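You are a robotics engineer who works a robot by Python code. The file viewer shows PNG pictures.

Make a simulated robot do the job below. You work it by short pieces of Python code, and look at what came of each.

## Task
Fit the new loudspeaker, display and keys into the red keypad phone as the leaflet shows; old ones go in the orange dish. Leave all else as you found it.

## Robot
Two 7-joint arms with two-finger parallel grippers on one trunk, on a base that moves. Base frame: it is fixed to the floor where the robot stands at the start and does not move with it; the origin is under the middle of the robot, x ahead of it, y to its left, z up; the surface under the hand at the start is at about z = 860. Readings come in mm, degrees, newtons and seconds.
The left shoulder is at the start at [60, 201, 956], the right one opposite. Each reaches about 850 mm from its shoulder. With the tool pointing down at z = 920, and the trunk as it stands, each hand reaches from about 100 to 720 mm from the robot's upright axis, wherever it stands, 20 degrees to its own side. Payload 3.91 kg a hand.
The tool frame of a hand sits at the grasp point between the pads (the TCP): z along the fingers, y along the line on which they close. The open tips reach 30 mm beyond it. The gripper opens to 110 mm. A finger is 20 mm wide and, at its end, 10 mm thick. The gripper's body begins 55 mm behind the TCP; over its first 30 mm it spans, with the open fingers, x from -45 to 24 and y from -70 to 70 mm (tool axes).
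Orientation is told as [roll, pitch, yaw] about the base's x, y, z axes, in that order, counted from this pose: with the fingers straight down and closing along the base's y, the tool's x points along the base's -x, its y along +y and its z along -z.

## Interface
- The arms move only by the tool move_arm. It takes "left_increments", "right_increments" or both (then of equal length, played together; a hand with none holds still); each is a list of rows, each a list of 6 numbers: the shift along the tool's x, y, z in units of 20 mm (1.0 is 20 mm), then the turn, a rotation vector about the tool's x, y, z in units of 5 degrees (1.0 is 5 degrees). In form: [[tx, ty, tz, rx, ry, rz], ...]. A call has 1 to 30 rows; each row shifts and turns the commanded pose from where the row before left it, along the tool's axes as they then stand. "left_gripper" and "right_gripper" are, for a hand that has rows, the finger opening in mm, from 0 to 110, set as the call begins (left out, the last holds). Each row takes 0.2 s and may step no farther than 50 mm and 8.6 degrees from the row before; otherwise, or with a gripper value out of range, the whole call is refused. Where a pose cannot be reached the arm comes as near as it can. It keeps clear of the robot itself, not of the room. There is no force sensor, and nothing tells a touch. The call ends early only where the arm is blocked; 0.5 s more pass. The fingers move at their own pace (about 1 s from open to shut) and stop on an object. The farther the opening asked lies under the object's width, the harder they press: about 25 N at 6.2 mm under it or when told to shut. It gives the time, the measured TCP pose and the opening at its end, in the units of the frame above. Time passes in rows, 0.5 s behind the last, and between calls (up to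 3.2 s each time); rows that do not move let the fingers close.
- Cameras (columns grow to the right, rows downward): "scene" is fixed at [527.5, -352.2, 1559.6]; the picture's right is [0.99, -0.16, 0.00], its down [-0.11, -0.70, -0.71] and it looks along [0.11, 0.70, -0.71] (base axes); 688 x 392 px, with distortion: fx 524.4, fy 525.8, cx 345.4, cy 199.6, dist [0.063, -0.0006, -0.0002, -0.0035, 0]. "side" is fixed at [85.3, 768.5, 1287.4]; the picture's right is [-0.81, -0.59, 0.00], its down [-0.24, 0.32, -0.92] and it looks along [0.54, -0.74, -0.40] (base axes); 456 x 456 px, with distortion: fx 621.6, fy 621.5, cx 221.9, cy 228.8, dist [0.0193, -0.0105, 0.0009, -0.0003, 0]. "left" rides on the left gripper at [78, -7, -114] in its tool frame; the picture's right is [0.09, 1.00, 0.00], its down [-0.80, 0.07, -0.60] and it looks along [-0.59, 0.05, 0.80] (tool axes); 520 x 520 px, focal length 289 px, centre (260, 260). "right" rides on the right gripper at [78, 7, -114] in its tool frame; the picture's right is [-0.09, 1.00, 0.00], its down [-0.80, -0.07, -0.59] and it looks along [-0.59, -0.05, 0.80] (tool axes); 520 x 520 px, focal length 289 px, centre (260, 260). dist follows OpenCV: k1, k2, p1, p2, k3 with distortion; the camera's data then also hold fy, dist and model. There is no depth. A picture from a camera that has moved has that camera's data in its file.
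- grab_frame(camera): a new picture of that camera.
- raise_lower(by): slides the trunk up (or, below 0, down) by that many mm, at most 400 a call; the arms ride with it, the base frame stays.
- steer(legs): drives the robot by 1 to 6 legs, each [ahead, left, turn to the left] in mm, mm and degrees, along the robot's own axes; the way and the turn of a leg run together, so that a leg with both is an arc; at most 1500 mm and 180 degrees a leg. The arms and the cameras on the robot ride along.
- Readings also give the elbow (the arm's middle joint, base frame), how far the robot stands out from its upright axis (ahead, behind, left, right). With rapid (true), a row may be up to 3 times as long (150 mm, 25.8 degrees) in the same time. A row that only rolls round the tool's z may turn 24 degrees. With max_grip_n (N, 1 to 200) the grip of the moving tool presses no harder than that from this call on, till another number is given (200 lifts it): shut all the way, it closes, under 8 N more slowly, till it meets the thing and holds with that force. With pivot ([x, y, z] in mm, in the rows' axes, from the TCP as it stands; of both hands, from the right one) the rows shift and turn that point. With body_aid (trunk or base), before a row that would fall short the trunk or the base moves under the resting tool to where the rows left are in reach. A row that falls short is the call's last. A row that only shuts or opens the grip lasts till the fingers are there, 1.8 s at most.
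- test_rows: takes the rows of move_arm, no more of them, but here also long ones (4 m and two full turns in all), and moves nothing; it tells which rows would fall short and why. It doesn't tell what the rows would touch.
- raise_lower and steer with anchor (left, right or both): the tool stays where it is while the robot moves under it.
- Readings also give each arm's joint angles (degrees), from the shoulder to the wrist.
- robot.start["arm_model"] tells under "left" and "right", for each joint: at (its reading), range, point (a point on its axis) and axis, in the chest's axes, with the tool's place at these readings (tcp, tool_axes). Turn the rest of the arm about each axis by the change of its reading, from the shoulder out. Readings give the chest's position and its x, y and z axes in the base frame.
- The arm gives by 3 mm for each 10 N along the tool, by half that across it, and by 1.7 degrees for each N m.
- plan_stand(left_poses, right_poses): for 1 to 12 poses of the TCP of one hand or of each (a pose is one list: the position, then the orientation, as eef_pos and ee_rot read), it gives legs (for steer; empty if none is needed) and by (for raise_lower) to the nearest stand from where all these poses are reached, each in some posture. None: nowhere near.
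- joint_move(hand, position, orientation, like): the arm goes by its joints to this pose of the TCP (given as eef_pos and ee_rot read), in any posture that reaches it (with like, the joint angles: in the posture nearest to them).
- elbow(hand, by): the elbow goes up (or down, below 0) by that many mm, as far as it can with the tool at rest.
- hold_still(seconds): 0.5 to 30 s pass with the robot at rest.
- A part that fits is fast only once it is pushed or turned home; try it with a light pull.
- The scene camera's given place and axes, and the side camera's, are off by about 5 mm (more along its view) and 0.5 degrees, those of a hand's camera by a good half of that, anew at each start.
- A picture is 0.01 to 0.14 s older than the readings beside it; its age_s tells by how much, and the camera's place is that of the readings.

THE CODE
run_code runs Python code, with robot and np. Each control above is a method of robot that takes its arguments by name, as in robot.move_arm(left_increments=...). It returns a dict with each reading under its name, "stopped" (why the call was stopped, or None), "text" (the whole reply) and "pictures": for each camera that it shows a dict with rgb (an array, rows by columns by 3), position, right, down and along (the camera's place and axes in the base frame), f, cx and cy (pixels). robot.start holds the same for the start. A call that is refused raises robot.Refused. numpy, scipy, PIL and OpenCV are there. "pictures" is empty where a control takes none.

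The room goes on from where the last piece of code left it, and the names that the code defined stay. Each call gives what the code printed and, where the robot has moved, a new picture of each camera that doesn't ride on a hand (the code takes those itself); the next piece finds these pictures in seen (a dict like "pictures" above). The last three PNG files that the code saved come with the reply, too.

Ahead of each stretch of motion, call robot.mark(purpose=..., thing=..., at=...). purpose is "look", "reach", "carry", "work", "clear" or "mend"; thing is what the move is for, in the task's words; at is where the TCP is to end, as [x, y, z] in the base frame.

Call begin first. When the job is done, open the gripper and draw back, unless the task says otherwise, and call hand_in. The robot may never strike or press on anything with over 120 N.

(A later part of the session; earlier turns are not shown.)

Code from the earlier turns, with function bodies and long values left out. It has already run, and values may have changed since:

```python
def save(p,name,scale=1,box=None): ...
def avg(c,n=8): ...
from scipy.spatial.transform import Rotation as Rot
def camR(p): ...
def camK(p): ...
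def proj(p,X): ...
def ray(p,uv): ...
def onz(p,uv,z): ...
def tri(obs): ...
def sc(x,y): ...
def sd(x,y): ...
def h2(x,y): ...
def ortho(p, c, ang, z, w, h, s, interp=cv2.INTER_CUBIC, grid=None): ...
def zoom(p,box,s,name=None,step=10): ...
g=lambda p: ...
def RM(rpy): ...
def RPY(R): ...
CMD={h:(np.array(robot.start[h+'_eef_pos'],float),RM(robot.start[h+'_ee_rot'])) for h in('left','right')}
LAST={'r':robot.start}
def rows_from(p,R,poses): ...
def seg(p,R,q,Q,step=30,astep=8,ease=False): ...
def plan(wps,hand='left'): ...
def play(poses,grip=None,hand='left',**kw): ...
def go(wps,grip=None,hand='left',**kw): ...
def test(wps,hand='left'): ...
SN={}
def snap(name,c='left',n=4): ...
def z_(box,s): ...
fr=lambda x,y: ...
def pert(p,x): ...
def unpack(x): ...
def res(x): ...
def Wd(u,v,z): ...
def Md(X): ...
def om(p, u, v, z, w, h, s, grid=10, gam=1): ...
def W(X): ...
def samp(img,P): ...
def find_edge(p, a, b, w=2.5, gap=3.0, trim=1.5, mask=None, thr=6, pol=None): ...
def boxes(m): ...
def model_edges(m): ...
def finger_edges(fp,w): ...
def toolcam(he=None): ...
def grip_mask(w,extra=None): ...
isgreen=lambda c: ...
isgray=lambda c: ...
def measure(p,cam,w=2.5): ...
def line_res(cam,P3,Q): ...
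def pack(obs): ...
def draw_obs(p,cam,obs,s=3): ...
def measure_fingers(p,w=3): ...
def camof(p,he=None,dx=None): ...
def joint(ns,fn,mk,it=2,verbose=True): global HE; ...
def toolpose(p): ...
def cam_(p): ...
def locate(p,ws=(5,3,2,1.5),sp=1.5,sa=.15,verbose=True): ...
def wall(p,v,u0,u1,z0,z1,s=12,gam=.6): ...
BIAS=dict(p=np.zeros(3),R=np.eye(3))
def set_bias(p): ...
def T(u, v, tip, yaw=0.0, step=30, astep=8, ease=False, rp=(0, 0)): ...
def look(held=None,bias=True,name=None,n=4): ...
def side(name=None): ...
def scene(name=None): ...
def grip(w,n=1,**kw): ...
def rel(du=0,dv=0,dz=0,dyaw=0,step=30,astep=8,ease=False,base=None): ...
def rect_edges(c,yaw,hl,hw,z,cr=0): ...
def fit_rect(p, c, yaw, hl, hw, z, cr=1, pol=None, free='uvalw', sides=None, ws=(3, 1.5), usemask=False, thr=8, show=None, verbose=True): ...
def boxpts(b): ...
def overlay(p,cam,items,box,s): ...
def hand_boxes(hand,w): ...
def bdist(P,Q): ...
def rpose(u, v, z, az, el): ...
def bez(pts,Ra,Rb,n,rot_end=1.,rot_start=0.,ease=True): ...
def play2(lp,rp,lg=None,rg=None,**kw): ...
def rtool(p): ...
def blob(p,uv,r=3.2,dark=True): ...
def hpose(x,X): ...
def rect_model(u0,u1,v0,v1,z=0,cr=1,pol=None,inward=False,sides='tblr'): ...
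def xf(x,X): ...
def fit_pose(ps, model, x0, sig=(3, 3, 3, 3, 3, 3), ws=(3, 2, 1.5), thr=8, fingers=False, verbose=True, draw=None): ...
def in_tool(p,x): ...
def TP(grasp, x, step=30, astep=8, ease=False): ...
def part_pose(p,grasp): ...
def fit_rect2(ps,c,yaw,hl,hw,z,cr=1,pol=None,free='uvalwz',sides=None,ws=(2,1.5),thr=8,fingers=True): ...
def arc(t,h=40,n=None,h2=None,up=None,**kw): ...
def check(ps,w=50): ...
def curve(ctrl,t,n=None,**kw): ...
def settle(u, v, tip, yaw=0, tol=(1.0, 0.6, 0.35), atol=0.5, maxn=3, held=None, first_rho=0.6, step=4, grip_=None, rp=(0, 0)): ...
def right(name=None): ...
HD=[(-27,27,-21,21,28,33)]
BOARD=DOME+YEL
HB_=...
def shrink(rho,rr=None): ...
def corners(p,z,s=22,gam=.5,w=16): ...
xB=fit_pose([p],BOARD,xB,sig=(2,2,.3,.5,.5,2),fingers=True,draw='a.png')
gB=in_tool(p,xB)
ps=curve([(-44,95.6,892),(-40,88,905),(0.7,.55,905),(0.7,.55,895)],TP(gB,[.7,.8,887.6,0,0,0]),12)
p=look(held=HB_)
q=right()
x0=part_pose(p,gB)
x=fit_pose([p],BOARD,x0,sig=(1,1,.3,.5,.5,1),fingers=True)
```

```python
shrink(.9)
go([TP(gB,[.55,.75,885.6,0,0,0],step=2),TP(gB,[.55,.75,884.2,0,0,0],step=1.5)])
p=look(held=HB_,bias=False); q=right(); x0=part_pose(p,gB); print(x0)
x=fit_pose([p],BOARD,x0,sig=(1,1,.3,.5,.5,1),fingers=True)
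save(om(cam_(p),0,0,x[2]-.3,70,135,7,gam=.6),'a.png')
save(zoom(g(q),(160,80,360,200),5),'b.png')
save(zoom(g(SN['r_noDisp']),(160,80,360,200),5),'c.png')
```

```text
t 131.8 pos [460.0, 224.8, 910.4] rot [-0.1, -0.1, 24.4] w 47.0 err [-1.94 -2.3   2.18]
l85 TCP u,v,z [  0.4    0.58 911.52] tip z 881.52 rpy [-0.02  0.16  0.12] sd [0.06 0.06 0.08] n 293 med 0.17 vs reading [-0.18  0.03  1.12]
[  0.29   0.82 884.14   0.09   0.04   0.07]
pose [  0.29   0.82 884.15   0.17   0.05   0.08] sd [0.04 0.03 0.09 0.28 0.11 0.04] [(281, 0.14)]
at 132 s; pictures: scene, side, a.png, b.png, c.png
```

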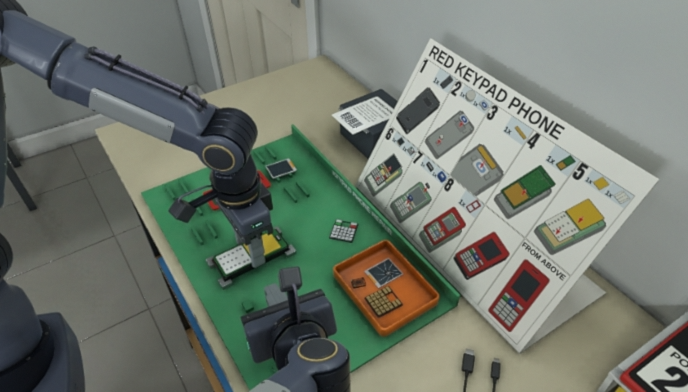

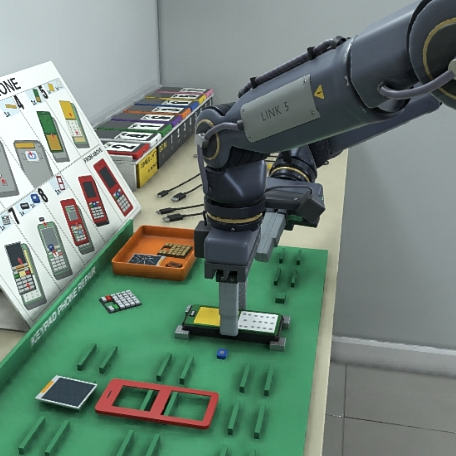

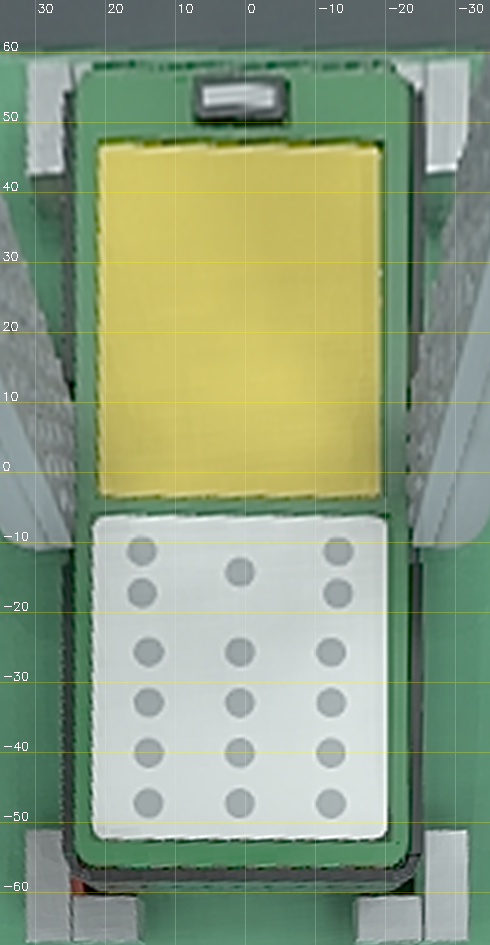

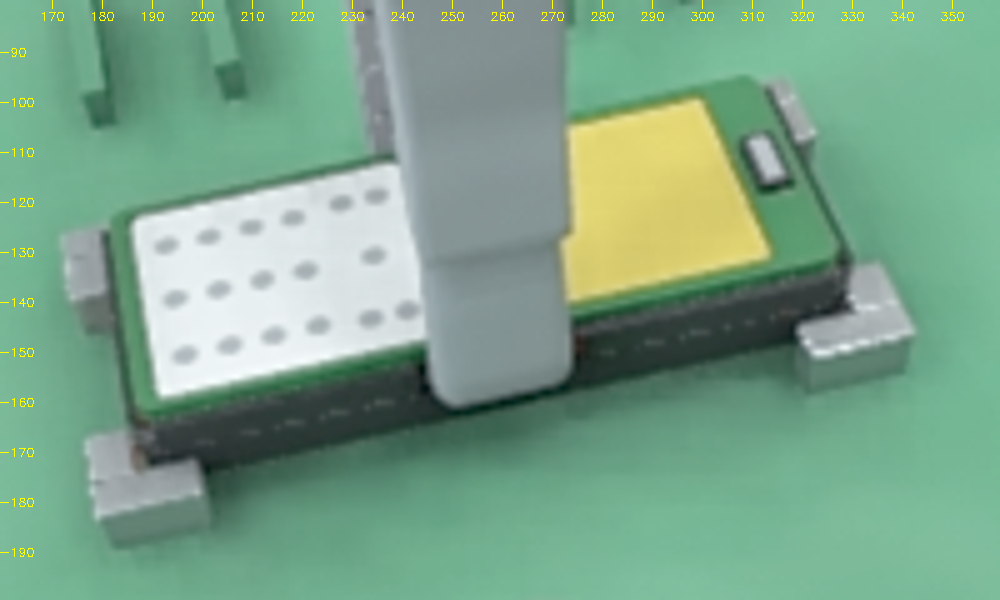

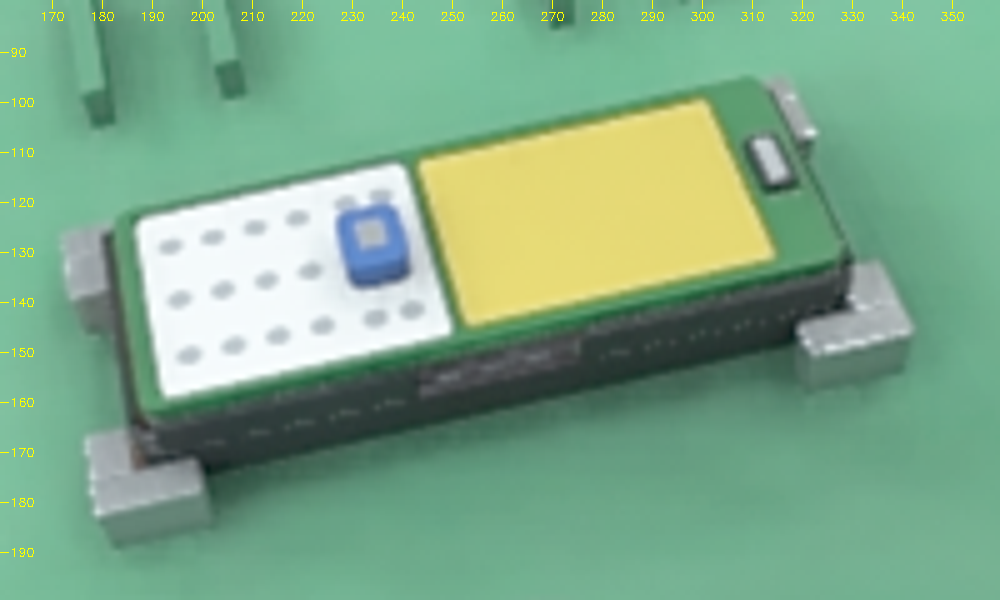

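```python
robot.mark(purpose='clear',thing='board',at=W([.4,.55,928]).tolist())
a=CMD['left']; play([a,a,(a[0]+[0,0,5],a[1]),(a[0]+[0,0,16],a[1])],grip=53)
p=look(); q=right()
xBs=fit_pose([p,q],BOARD,[.3,.8,884.3,0,0,0],sig=(1,1,1,1,1,1),fingers=True)
xBs1=fit_pose([p],BOARD,[.3,.8,884.3,0,0,0],sig=(1,1,1,1,1,1),fingers=True)
save(om(cam_(p),0,0,884,70,135,7,gam=.6),'a.png')
save(zoom(g(q),(160,80,360,200),5),'b.png')
s=scene(); d=side()
save(s,'c.png',2)
print(LAST['r']['text'])
print(robot.start['arm_model']['left'])
```

```text
t 133.7 pos [459.0, 224.2, 925.6] rot [-0.2, 0.0, 24.4] w 53.3 err [-2.94 -2.9   1.38]
l86 TCP u,v,z [  0.53   0.34 927.73] tip z 897.73 rpy [-0.21  0.16  0.13] sd [0.07 0.06 0.08] n 316 med 0.18 vs reading [ 1.12 -0.07  2.13]
  bias [-2.75 -1.53  3.5 ] [ 0.04  0.07 -0.1 ]
pose [  0.07   0.69 884.49   0.14   0.03   0.09] sd [0.03 0.03 0.05 0.13 0.07 0.05] [(264, 0.16), (121, 0.09)]
pose [  0.15   0.69 884.23   0.11   0.03   0.09] sd [0.05 0.03 0.12 0.38 0.14 0.05] [(263, 0.15)]
time_s: 133.7
left_eef_pos: [459.0, 224.2, 925.6]
left_ee_rot: [-0.2, 0.0, 24.4]
left_gripper_width: 53.3
left_joint angles: [0.8, 21.2, 8.1, 96.0, -24.6, 67.3, 41.6]
left_elbow: [182.6, 311.3, 1251.9]
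right_eef_pos: [497.9, 91.4, 928.3]
right_ee_rot: [-0.2, 62.9, -76.3]
right_gripper_width: 0.0
right_joint angles: [2.6, 52.9, 29.8, 80.3, 25.1, 54.6, 80.2]
right_elbow: [328.9, -282.7, 1143.4]
left joints allow a turn about the tool's z of: [240.0, -140.0]
trunk travel left (down, up): [-400.0, 190.0]
robot x, y, heading: [-2.0, 3.5, -0.2]
stands out: [588.0, 287.0, 381.0, 361.0]
chest position: [1.1, -0.1, 955.7]
chest axes: [[1.0, 0.0, -0.0023], [0.0, 1.0, -0.0004], [0.0023, 0.0004, 1.0]]
{'at': [15.57, -0.88, 0.09, 95.21, -19.56, 80.64, -13.13], 'range': [[-129.0, 129.0], [-84.0, 118.0], [-147.0, 147.0], [2.0, 152.0], [-164.0, 164.0], [-115.0, 115.0], [-172.0, 172.0]], 'point': [[58.9, 145.5, -150.7], [58.7, 200.5, 0.5], [57.1, 234.8, 95.9], [53.3, 314.8, 318.5], [149.2, 337.2, 302.5], [353.2, 384.8, 268.4], [353.3, 384.8, 198.4]], 'axis': [[-0.0013, 0.342, 0.9397], [-0.2679, 0.9052, -0.3299], [0.0161, -0.3381, -0.941], [-0.2664, 0.9056, -0.33], [-0.9612, -0.2242, 0.1607], [-0.2271, 0.9739, 0.0006], [-0.0017, -0.001, 1.0]], 'slides': [False, False, False, False, False, False, False], 'tcp': [353.5, 385.0, 63.4], 'tool_axes': [[-1.0, 0.0001, -0.0017], [0.0001, 1.0, 0.001], [0.0017, 0.001, -1.0]]}
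at 134 s; pictures: scene, side, a.png, b.png, c.png
```

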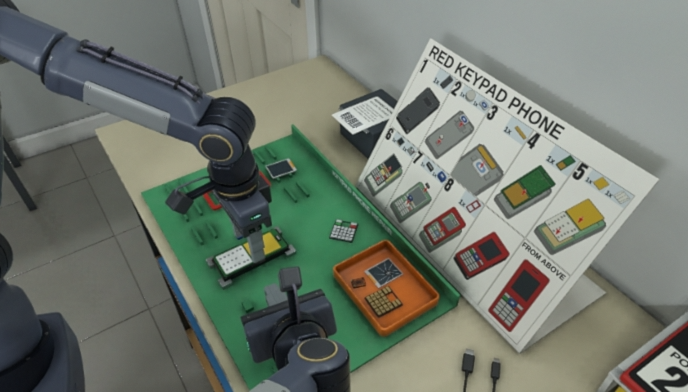

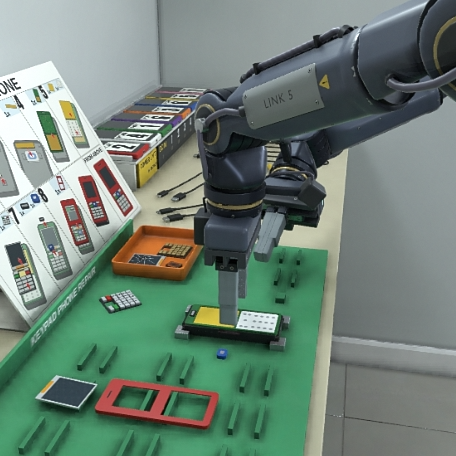

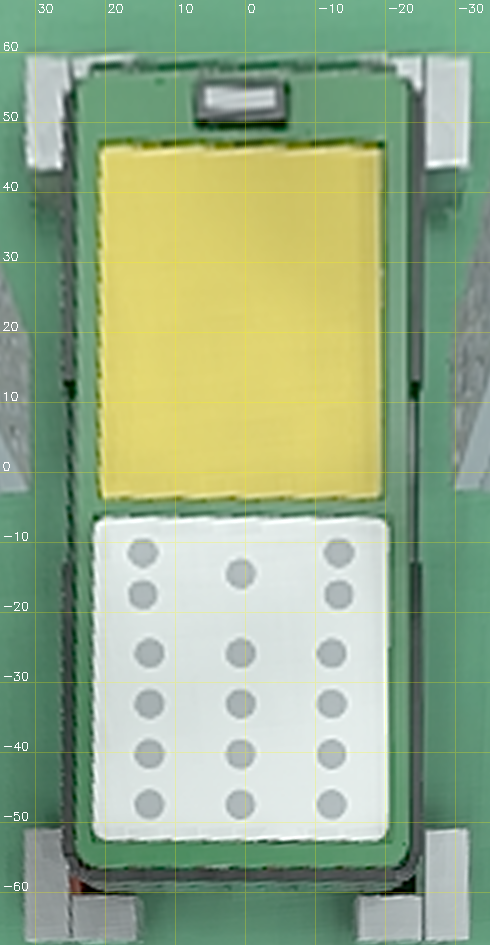

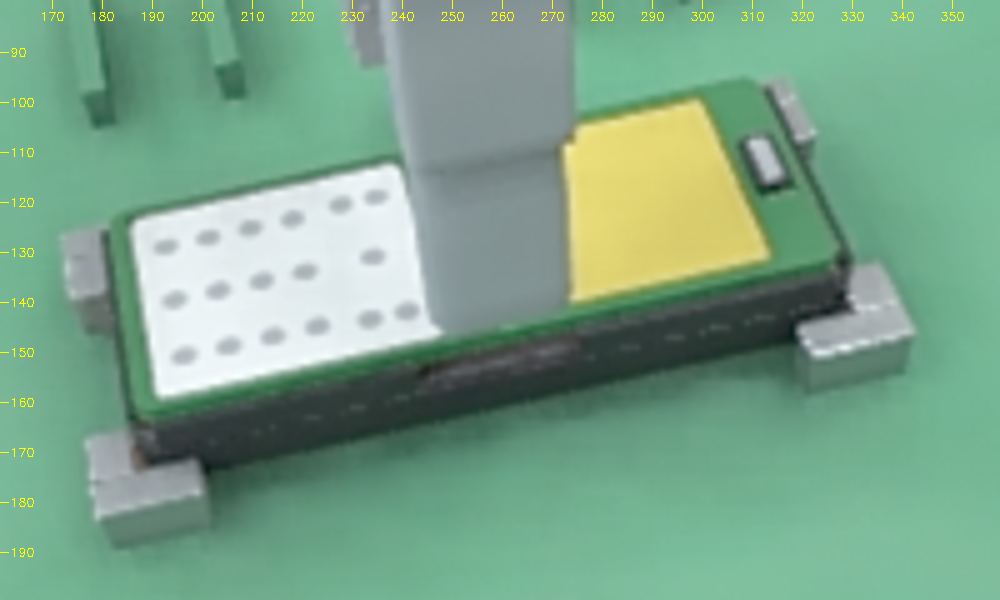

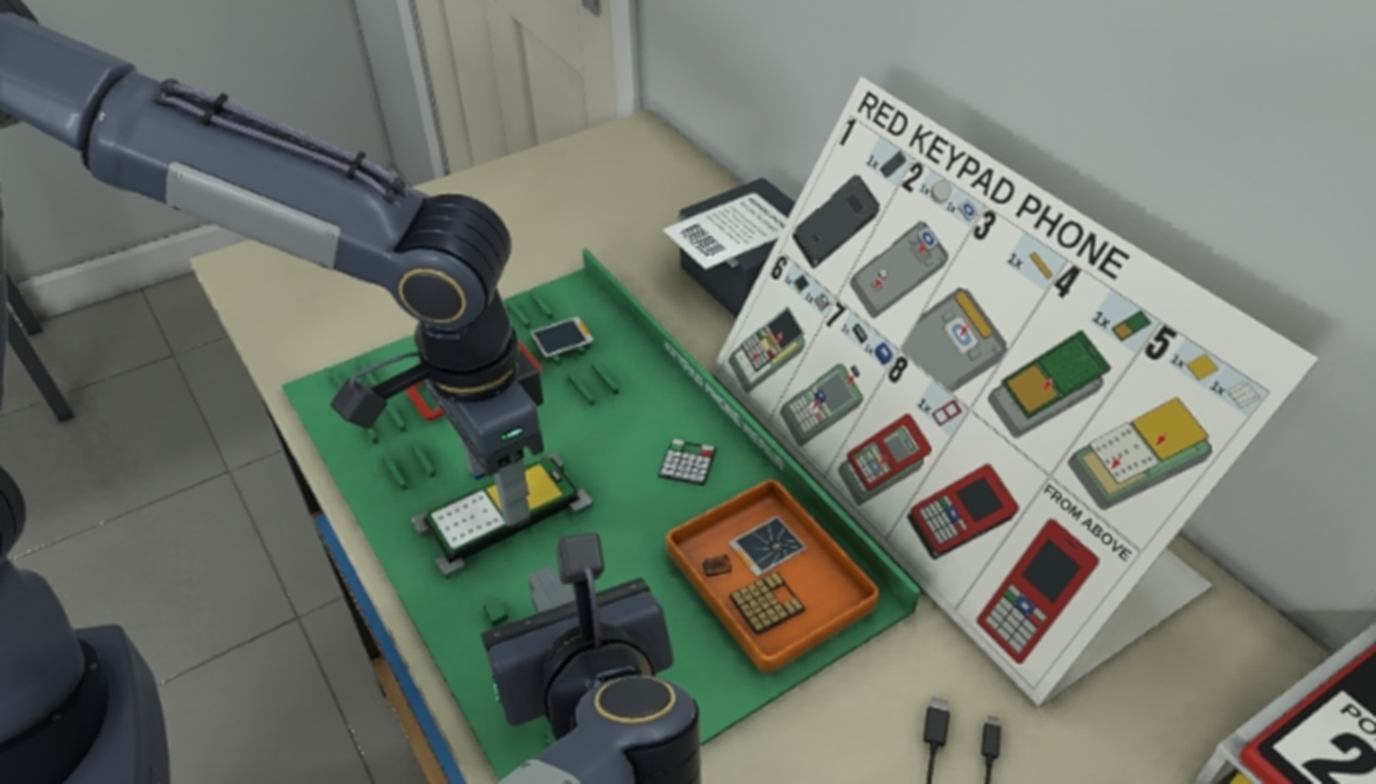

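```python
cs=cam_(s)
BL=np.array(onz(cs,(717/2,362/2),865)); BR=np.array(onz(cs,(1040/2,704/2),865)); print(Md(BL),Md(BR))
def topc(B,px):
    best=None
    for z in np.arange(900,1300,1.):
        X=np.array(onz(cs,px,z)); e=abs((X-B)@(BR-BL)/np.linalg.norm(BR-BL))
        if best is None or e<best[0]: best=(e,X)
    return Md(best[1])
print(topc(BL,(861/2,78/2)),topc(BR,(1317/2,357/2)))
```

```text
[258.    59.96 865.  ] [ 247.35 -368.11  865.  ]
[ 399.96   56.59 1121.  ] [ 383.21 -371.49 1136.  ]
at 134 s; pictures: none, as the robot has not moved
```

```python
robot.mark(purpose='reach',thing='new display',at=W([144.3,164.1,906]).tolist())
BM=np.array([-2.3,-.9,3.8]); shrink(0.)
ps=curve([(15,15,918),(144.3,164.1,930),(144.3,164.1,900)],T(144.3,164.1,884,-6.2),12)
print([np.round(Md(a+BIAS['p'])-[0,0,30],0) for a,b in ps])
if check(ps,50):
    play(ps,grip=48)
    p=look(); q=right()
    save(g(p),'a.png',1.6)
    save(om(cam_(p),144,164,877.5,80,80,10,gam=.6),'b.png')
```

```text
[array([  4.,   5., 901.]), array([ 14.,  15., 906.]), array([ 30.,  33., 911.]), array([ 53.,  59., 914.]), array([ 79.,  89., 916.]), array([103., 117., 915.]), array([122., 139., 911.]), array([135., 153., 904.]), array([141., 161., 898.]), array([144., 163., 892.]), array([144., 164., 887.]), array([144., 164., 884.])]
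gap to right hand 71; every row is in reach
t 136.5 pos [524.5, 432.5, 910.9] rot [-0.1, 0.3, 18.0] w 47.5 err [-2.2  -1.86  0.7 ]
l87 TCP u,v,z [143.88 163.04 913.32] tip z 883.32 rpy [-0.09  0.2  -6.13] sd [0.08 0.09 0.06] n 358 med 0.18 vs reading [ 0.05 -1.15  2.42]
  bias [-2.72 -1.96  3.12] [-0.02  0.19 -0.15]
at 137 s; pictures: scene, side, a.png, b.png
```

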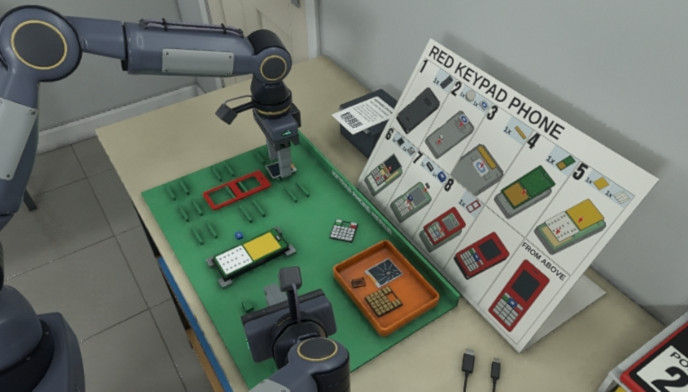

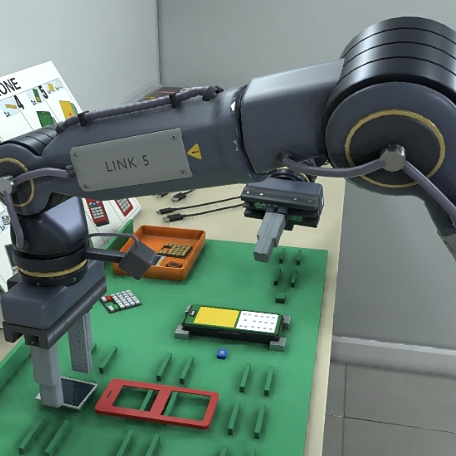

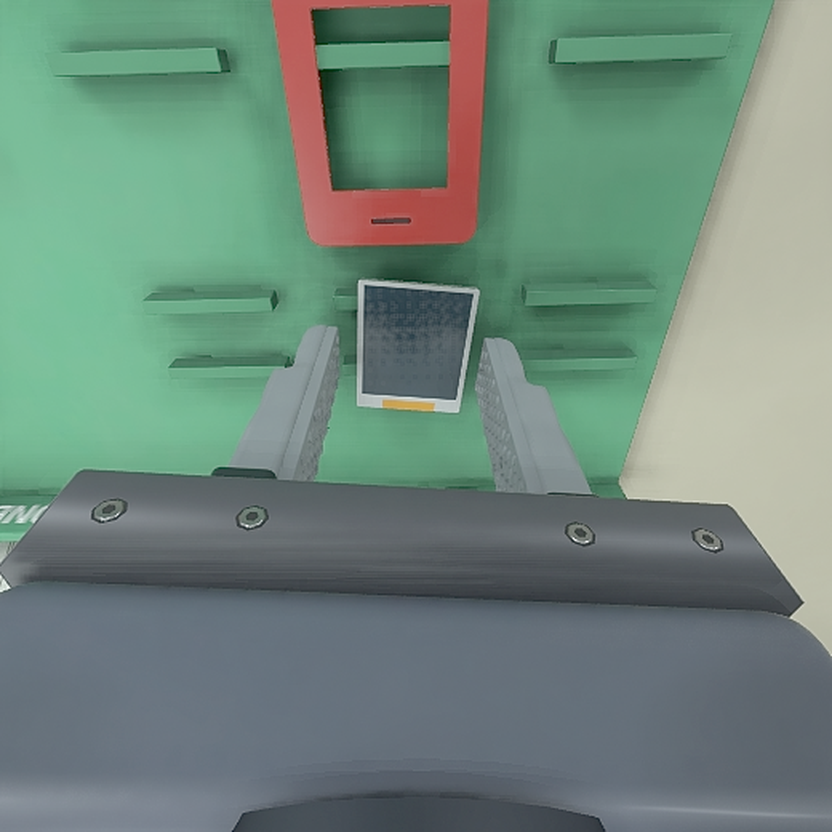

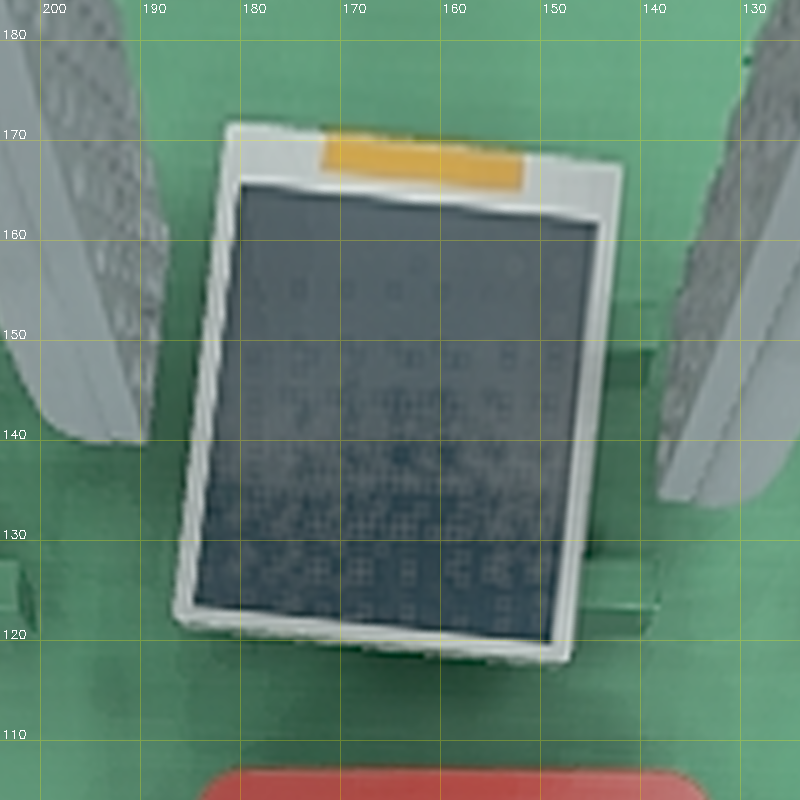

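```python
DISP=rect_model(-19.05,23.05,-17.85,17.85,0,cr=1.5,pol=None)+rect_model(-25,25,-20,20,0,cr=2,pol=None,sides='blr')
xD=fit_pose([p],DISP,[144.6,164.1,877.5,0,0,173.8],sig=(2,2,.5,.5,.5,2),ws=(1.8,1.5,1.2),fingers=True,draw='a.png')
xD2=fit_pose([p,q],DISP,xD,sig=(2,2,.5,.5,.5,2),ws=(1.5,1.2),fingers=True,draw='b.png')
```

```text
pose [144.22 164.24 878.28  -0.04   0.53 173.84] sd [0.1  0.03 0.18 0.34 0.2  0.13] [(216, 0.17)]
pose [144.24 164.23 878.24  -0.22   0.57 173.83] sd [0.07 0.03 0.12 0.3  0.16 0.13] [(215, 0.17), (26, 0.16)]
at 137 s; pictures: a.png, b.png
```

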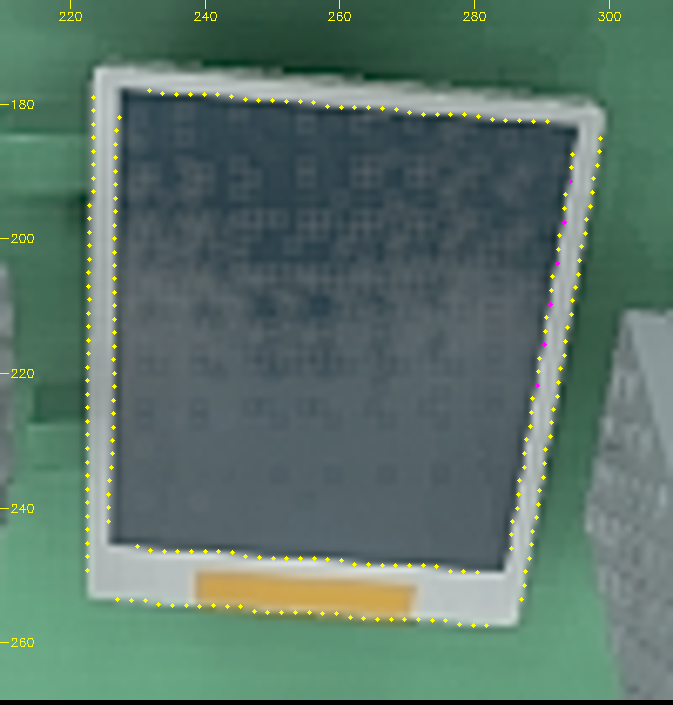

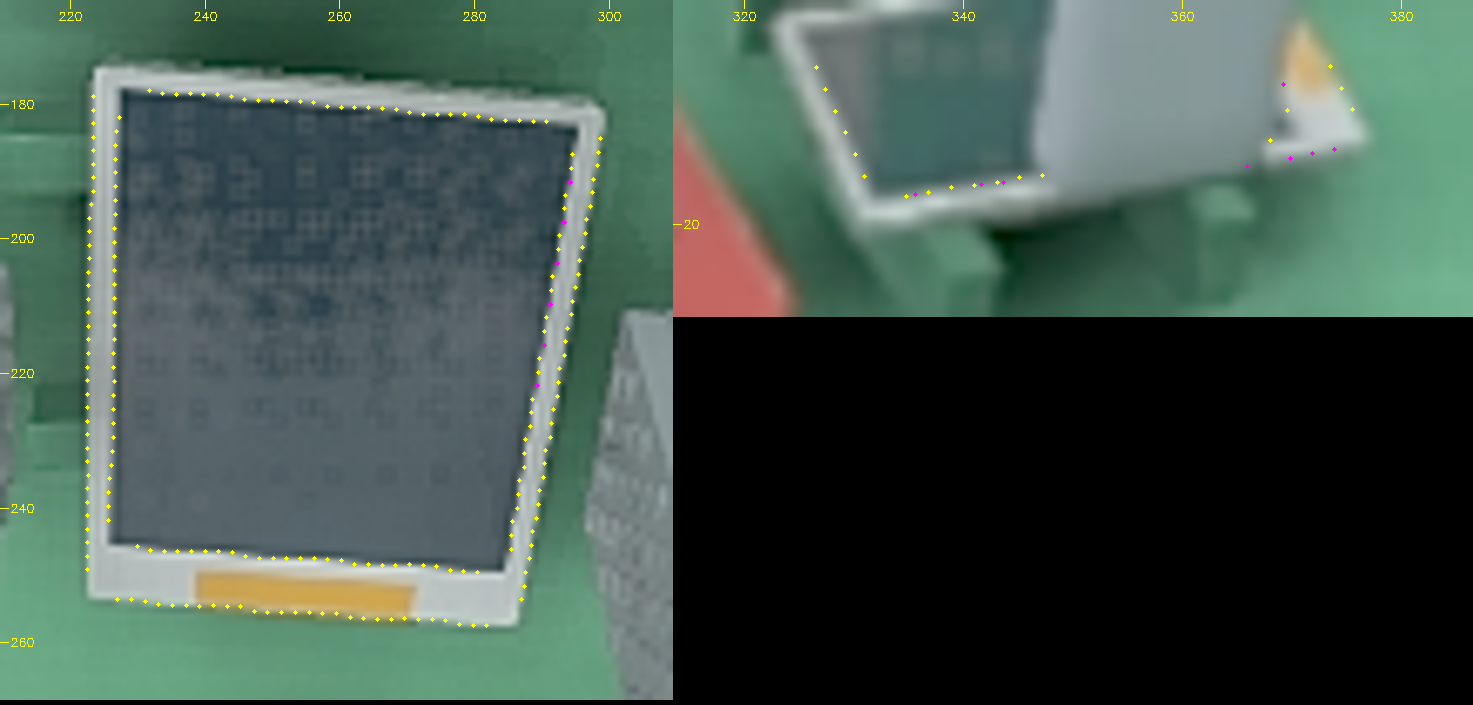

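```python
DISP=rect_model(-19.05,23.05,-18,18,0,cr=1.5,pol=None)+rect_model(-25,25,-19.9,19.9,0,cr=2,pol=None,sides='blr')
xD=fit_pose([p],DISP,[144.6,164.1,877.5,0,0,173.8],sig=(2,2,.1,.2,.2,2),ws=(1.8,1.5,1.2),fingers=True)
shrink(.7)
go([T(xD[0],xD[1],875.85,xD[5]-180,step=3.8)])
p=look()
save(zoom(g(p),(190,160,330,290),6),'a.png')
```

```text
pose [144.53 164.25 877.69  -0.03   0.46 173.77] sd [0.06 0.03 0.09 0.18 0.14 0.11] [(214, 0.17)]
t 137.5 pos [526.0, 433.8, 905.1] rot [-0.1, 0.3, 18.0] w 47.5 err [-0.82 -1.59  2.57]
l88 TCP u,v,z [145.49 164.13 906.46] tip z 876.46 rpy [-0.07  0.19 -6.1 ] sd [0.06 0.08 0.06] n 388 med 0.18 vs reading [-0.24 -0.63  1.36]
  bias [-1.63 -1.75  3.93] [-0.03  0.26 -0.06]
at 137 s; pictures: scene, side, a.png
```

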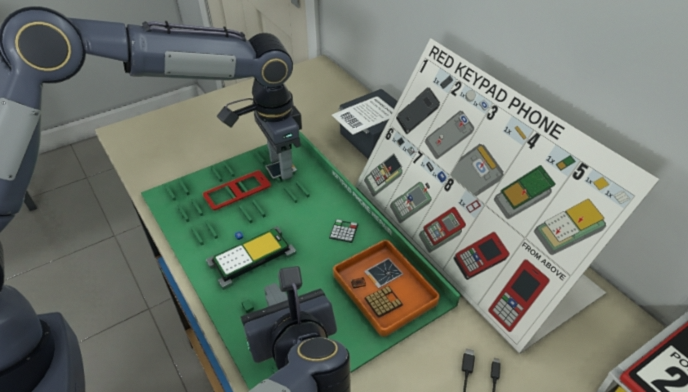

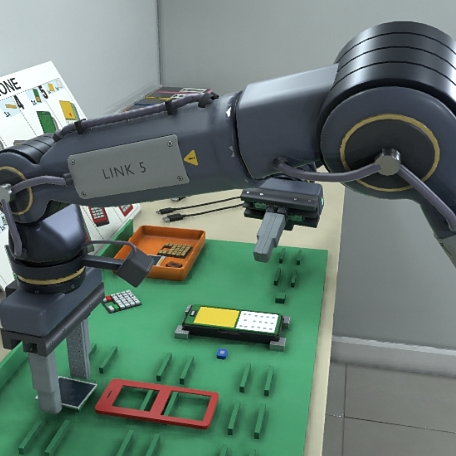

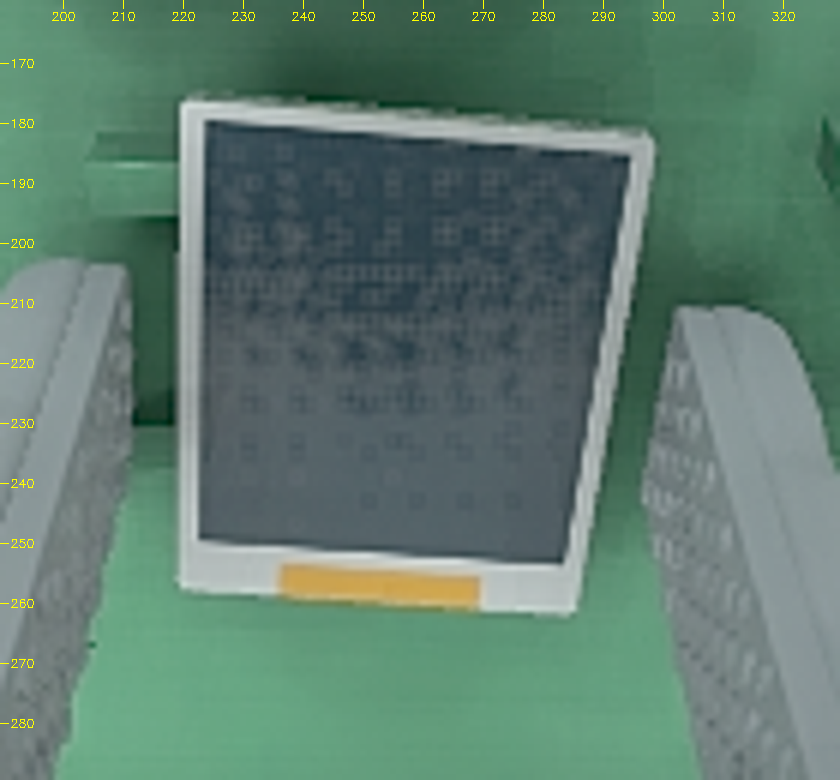

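```python
shrink(.9)
go([T(xD[0]+.2,xD[1],875.8,xD[5]-180,step=3.8)])
p=look()
if p['m'][0][2]-30<876.2 and p['m'][0][2]-30>875.2:
    r=grip(0,max_grip_n=12)
    p=look(held=HD)
    xD=fit_pose([p],DISP,xD,sig=(2,2,.1,.2,.2,2),ws=(1.8,1.5,1.2),fingers=True,draw='a.png')
    gD=in_tool(p,xD); print(gD)
```

```text
t 138.1 pos [524.5, 434.1, 905.4] rot [-0.1, 0.3, 18.0] w 47.5 err [-1.67 -1.03  3.52]
l89 TCP u,v,z [144.49 164.43 906.22] tip z 876.22 rpy [-0.09  0.26 -6.09] sd [0.06 0.08 0.06] n 382 med 0.18 vs reading [ 0.   -1.22  0.82]
  bias [-1.95 -1.48  4.34] [-0.05  0.4   0.01]
at 138 s; pictures: scene, side
```

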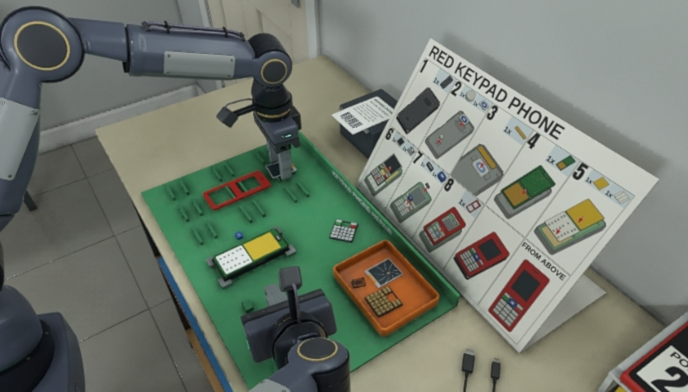

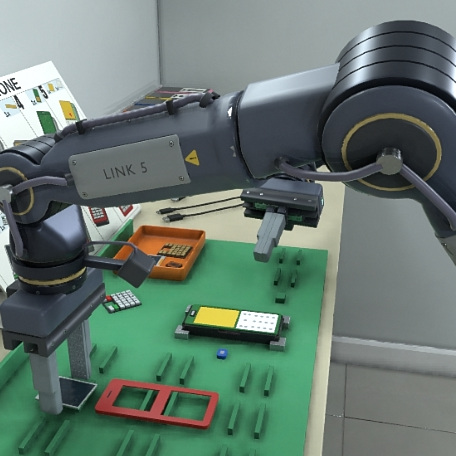

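```python
r=grip(0,max_grip_n=12)
p=look(held=HD)
xD=fit_pose([p],DISP,xD,sig=(2,2,.1,.2,.2,2),ws=(1.8,1.5,1.2),fingers=True,draw='a.png')
gD=in_tool(p,xD); print(gD)
# path: lift, then turn half round on the way to the phone
BM=np.array([-2.8,-1.2,4.]); B0=dict(BIAS); shrink(0.)
tgt=TP(gD,[21.2,.7,890.5,0,0,0])
def path_turn(ctrl,t,n,yaw0,yaw1,r0=0.,r1=1.):
    a=CMD['left']; pts=[a[0]]+[W(np.array(c,float)+[0,0,30])-BIAS['p'] for c in ctrl]+[t[0]]
    P_=[b[0] for b in bez(pts,a[1],a[1],n)]; out=[]
    Rz=lambda d:Rot.from_euler('z',d,degrees=True).as_matrix()
    res=Rot.from_matrix(t[1]@(Rz(yaw1-yaw0)@a[1]).T).as_rotvec()
    for i,q_ in enumerate(P_):
        s_=np.clip(((i+1)/n-r0)/(r1-r0),0,1); 
        e=.12; f=(s_*s_/(2*e) if s_<e else (1-e-(1-s_)**2/(2*e) if s_>1-e else s_-e/2))/(1-e)
        out.append((q_,Rot.from_rotvec(res*f).as_matrix()@Rz((yaw1-yaw0)*f)@a[1]))
    return out
ps=path_turn([(144.5,164.4,900),(144.5,164.4,925),(60,40,935),(21,.7,920),(21,.7,900)],tgt,30,-6.1,-180,.1,.92)
print([np.round(Md(a+BIAS['p'])-[0,0,30],0) for a,b in ps])
rw=np.array(rows_from(*CMD['left'],ps)); print(np.round(np.linalg.norm(rw[:,3:],axis=1)*5,1))
check(ps,40)
```

```text
t 139.2 pos [522.7, 431.6, 903.9] rot [0.0, -0.1, 18.2] w 39.4 err [-3.47 -3.53  2.02]
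l90 TCP u,v,z [143.75 164.1  905.89] tip z 875.89 rpy [ 0.04 -0.   -6.12] sd [0.06 0.08 0.06] n 385 med 0.17 vs reading [ 1.92 -0.    1.99]
  bias [-2.69 -1.82  4.  ] [ 0.05  0.13 -0.02]
pose [144.37 163.97 877.78  -0.06   0.58 173.95] sd [0.06 0.04 0.09 0.18 0.13 0.13] [(146, 0.14)]
(array([-0.63, -0.07, 28.11]), array([[ 1.  , -0.  ,  0.01],
       [-0.  , -1.  , -0.  ],
       [ 0.01,  0.  , -1.  ]]))
[array([144., 165., 878.]), array([144., 165., 880.]), array([144., 164., 884.]), array([143., 164., 887.]), array([142., 162., 891.]), array([141., 160., 895.]), array([138., 156., 900.]), array([134., 150., 904.]), array([129., 143., 908.]), array([123., 134., 912.]), array([115., 123., 915.]), array([106., 110., 918.]), array([ 96.,  97., 919.]), array([ 86.,  83., 921.]), array([ 76.,  69., 921.]), array([ 66.,  56., 920.]), array([ 56.,  44., 919.]), array([ 48.,  33., 917.]), array([ 41.,  24., 915.]), array([ 35.,  17., 912.]), array([ 30.,  11., 909.]), array([ 27.,   7., 906.]), array([ 25.,   4., 903.]), array([ 23.,   3., 900.]), array([ 22.,   2., 897.]), array([ 22.,   1., 895.]), array([ 22.,   1., 893.]), array([ 21.,   1., 891.]), array([ 22.,   1., 890.]), array([ 22.,   1., 889.])]
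[0.  0.  0.  1.4 4.1 6.8 8.  8.  8.  8.  8.  8.  8.  8.  8.  8.  8.  8.  8.  8.  8.  8.  8.  8.  7.9 5.7 3.  0.5 0.  0. ]
gap to right hand 69; every row is in reach
at 139 s; pictures: scene, side, a.png
```

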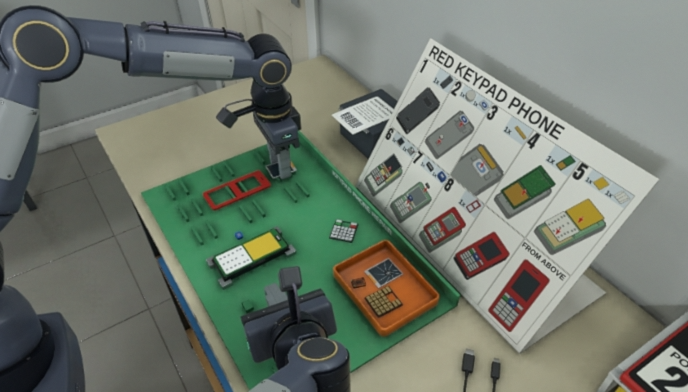

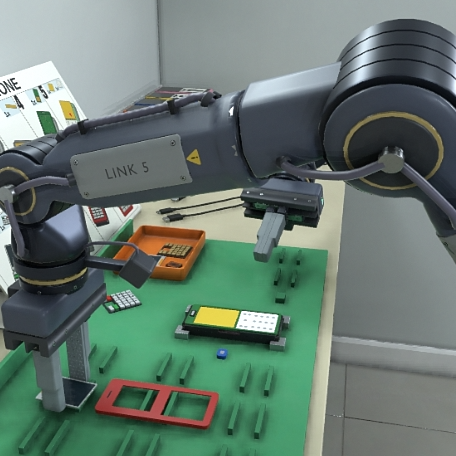

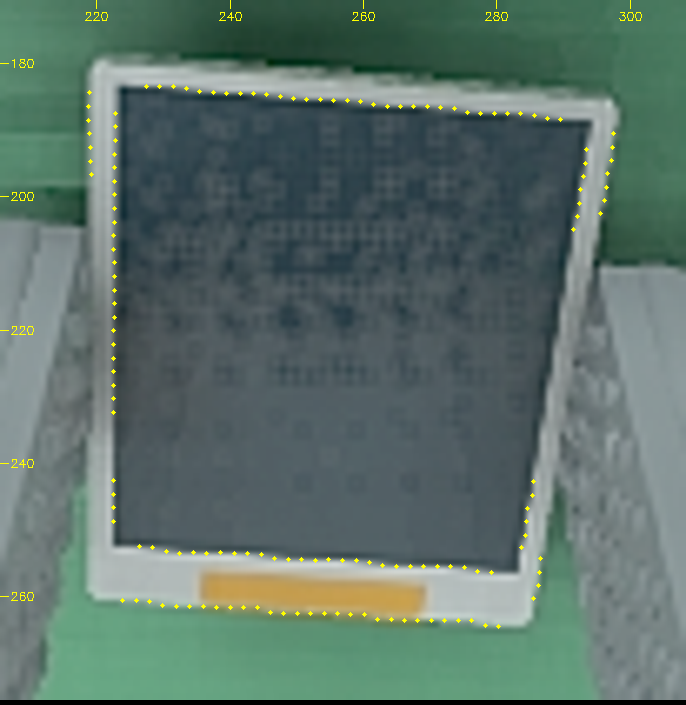

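```python
xD=fit_pose([p],DISP,[xD[0],xD[1],877.55,0,0,xD[5]],sig=(2,2,.01,.01,.01,2),ws=(1.5,1.2),fingers=True)
gD=in_tool(p,xD); print(gD)
robot.mark(purpose='carry',thing='new display',at=W([21.8,.7,915.2]).tolist())
tgt=TP(gD,[21.2,.7,891.5,0,0,0])
ps=path_turn([(144,164.2,900),(144,164.2,925),(60,40,935),(21.8,.7,920),(21.8,.7,900)],tgt,30,-6.1,-180,.1,.92)
play(ps)
p=look(held=HD); q=right(); x0=part_pose(p,gD); print(x0)
x=fit_pose([p],DISP,x0,sig=(1,1,.1,.2,.2,1),ws=(1.8,1.5,1.2),fingers=True)
save(g(p),'a.png',1.6)
save(zoom(g(q),(160,80,360,200),5),'b.png')
```

```text
pose [144.56 163.95 877.55  -0.     0.   173.98] sd [0.05 0.04 0.01 0.01 0.01 0.13] [(152, 0.18)]
(array([-0.82, -0.07, 28.33]), array([[ 1., -0., -0.],
       [-0., -1.,  0.],
       [-0., -0., -1.]]))
t 145.6 pos [477.3, 235.5, 917.2] rot [0.2, -0.2, -155.8] w 39.4 err [-4.34 -0.32  1.37]
l91 TCP u,v,z [ 21.81   1.9  918.32] tip z 888.32 rpy [  0.18  -0.05 179.98] sd [0.07 0.06 0.13] n 251 med 0.17 vs reading [ 1.08 -1.41  1.12]
  bias [-3.01  0.05  2.48] [-0.09  0.03 -0.14]
[ 20.96   1.88 889.98  -0.14   0.05   0.08]
pose [ 21.11   1.88 890.11  -0.16   0.4    0.  ] sd [0.06 0.04 0.09 0.18 0.13 0.13] [(145, 0.14)]
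at 146 s; pictures: scene, side, a.png, b.png
```

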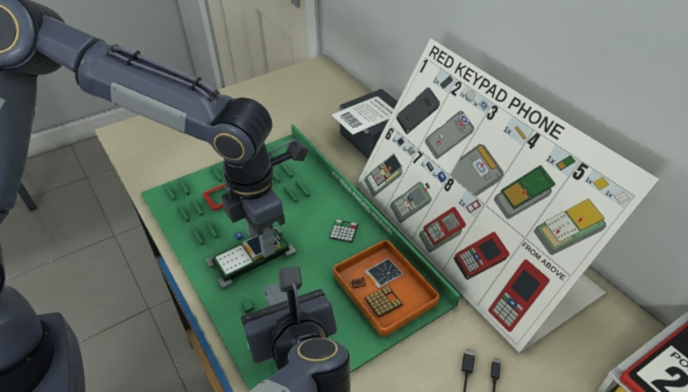

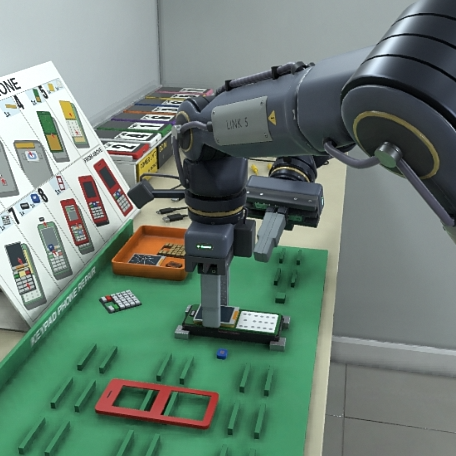

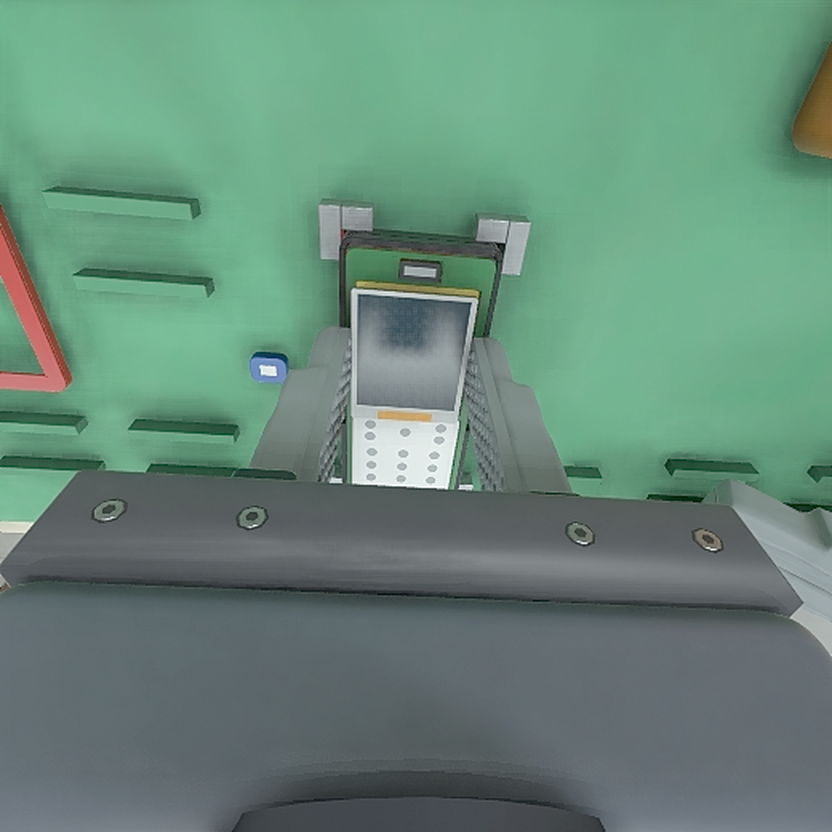

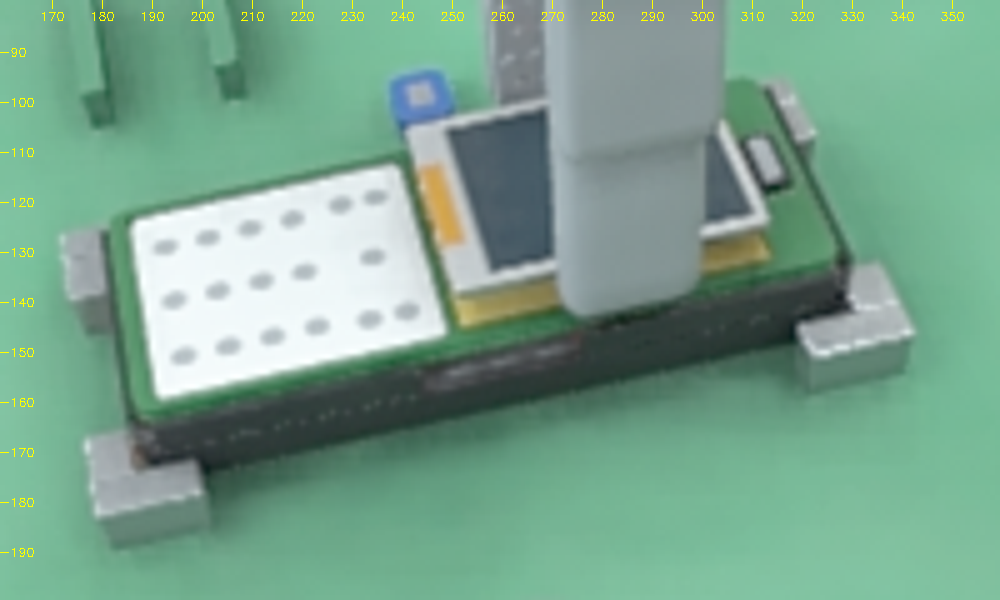

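```python
BM=np.array([-2.8,-.3,3.0]); shrink(.8)
go([TP(gD,[21.3,.65,888.6,0,0,0],step=2),TP(gD,[21.3,.65,887.2,0,0,0],step=2)])
p=look(held=HD); q=right(); x0=part_pose(p,gD); print(x0)
x=fit_pose([p],DISP,x0,sig=(1,1,.1,.2,.2,1),ws=(1.8,1.5,1.2),fingers=True)
save(zoom(g(p),(190,130,330,310),5),'a.png')
save(zoom(g(q),(160,80,360,200),5),'b.png')
```

```text
t 146.2 pos [480.3, 234.1, 913.6] rot [0.2, -0.2, -155.8] w 39.4 err [-2.09 -0.71  0.65]
l92 TCP u,v,z [ 22.15   0.43 916.18] tip z 886.18 rpy [  0.15  -0.04 179.99] sd [0.07 0.06 0.12] n 253 med 0.17 vs reading [-0.75 -0.38  2.58]
  bias [-2.94 -0.18  3.23] [-0.13  0.04 -0.09]
[ 21.31   0.43 887.85  -0.12   0.04   0.09]
pose [ 21.41   0.42 888.01  -0.15   0.57   0.01] sd [0.06 0.04 0.09 0.19 0.15 0.13] [(148, 0.21)]
at 146 s; pictures: scene, side, a.png, b.png
```

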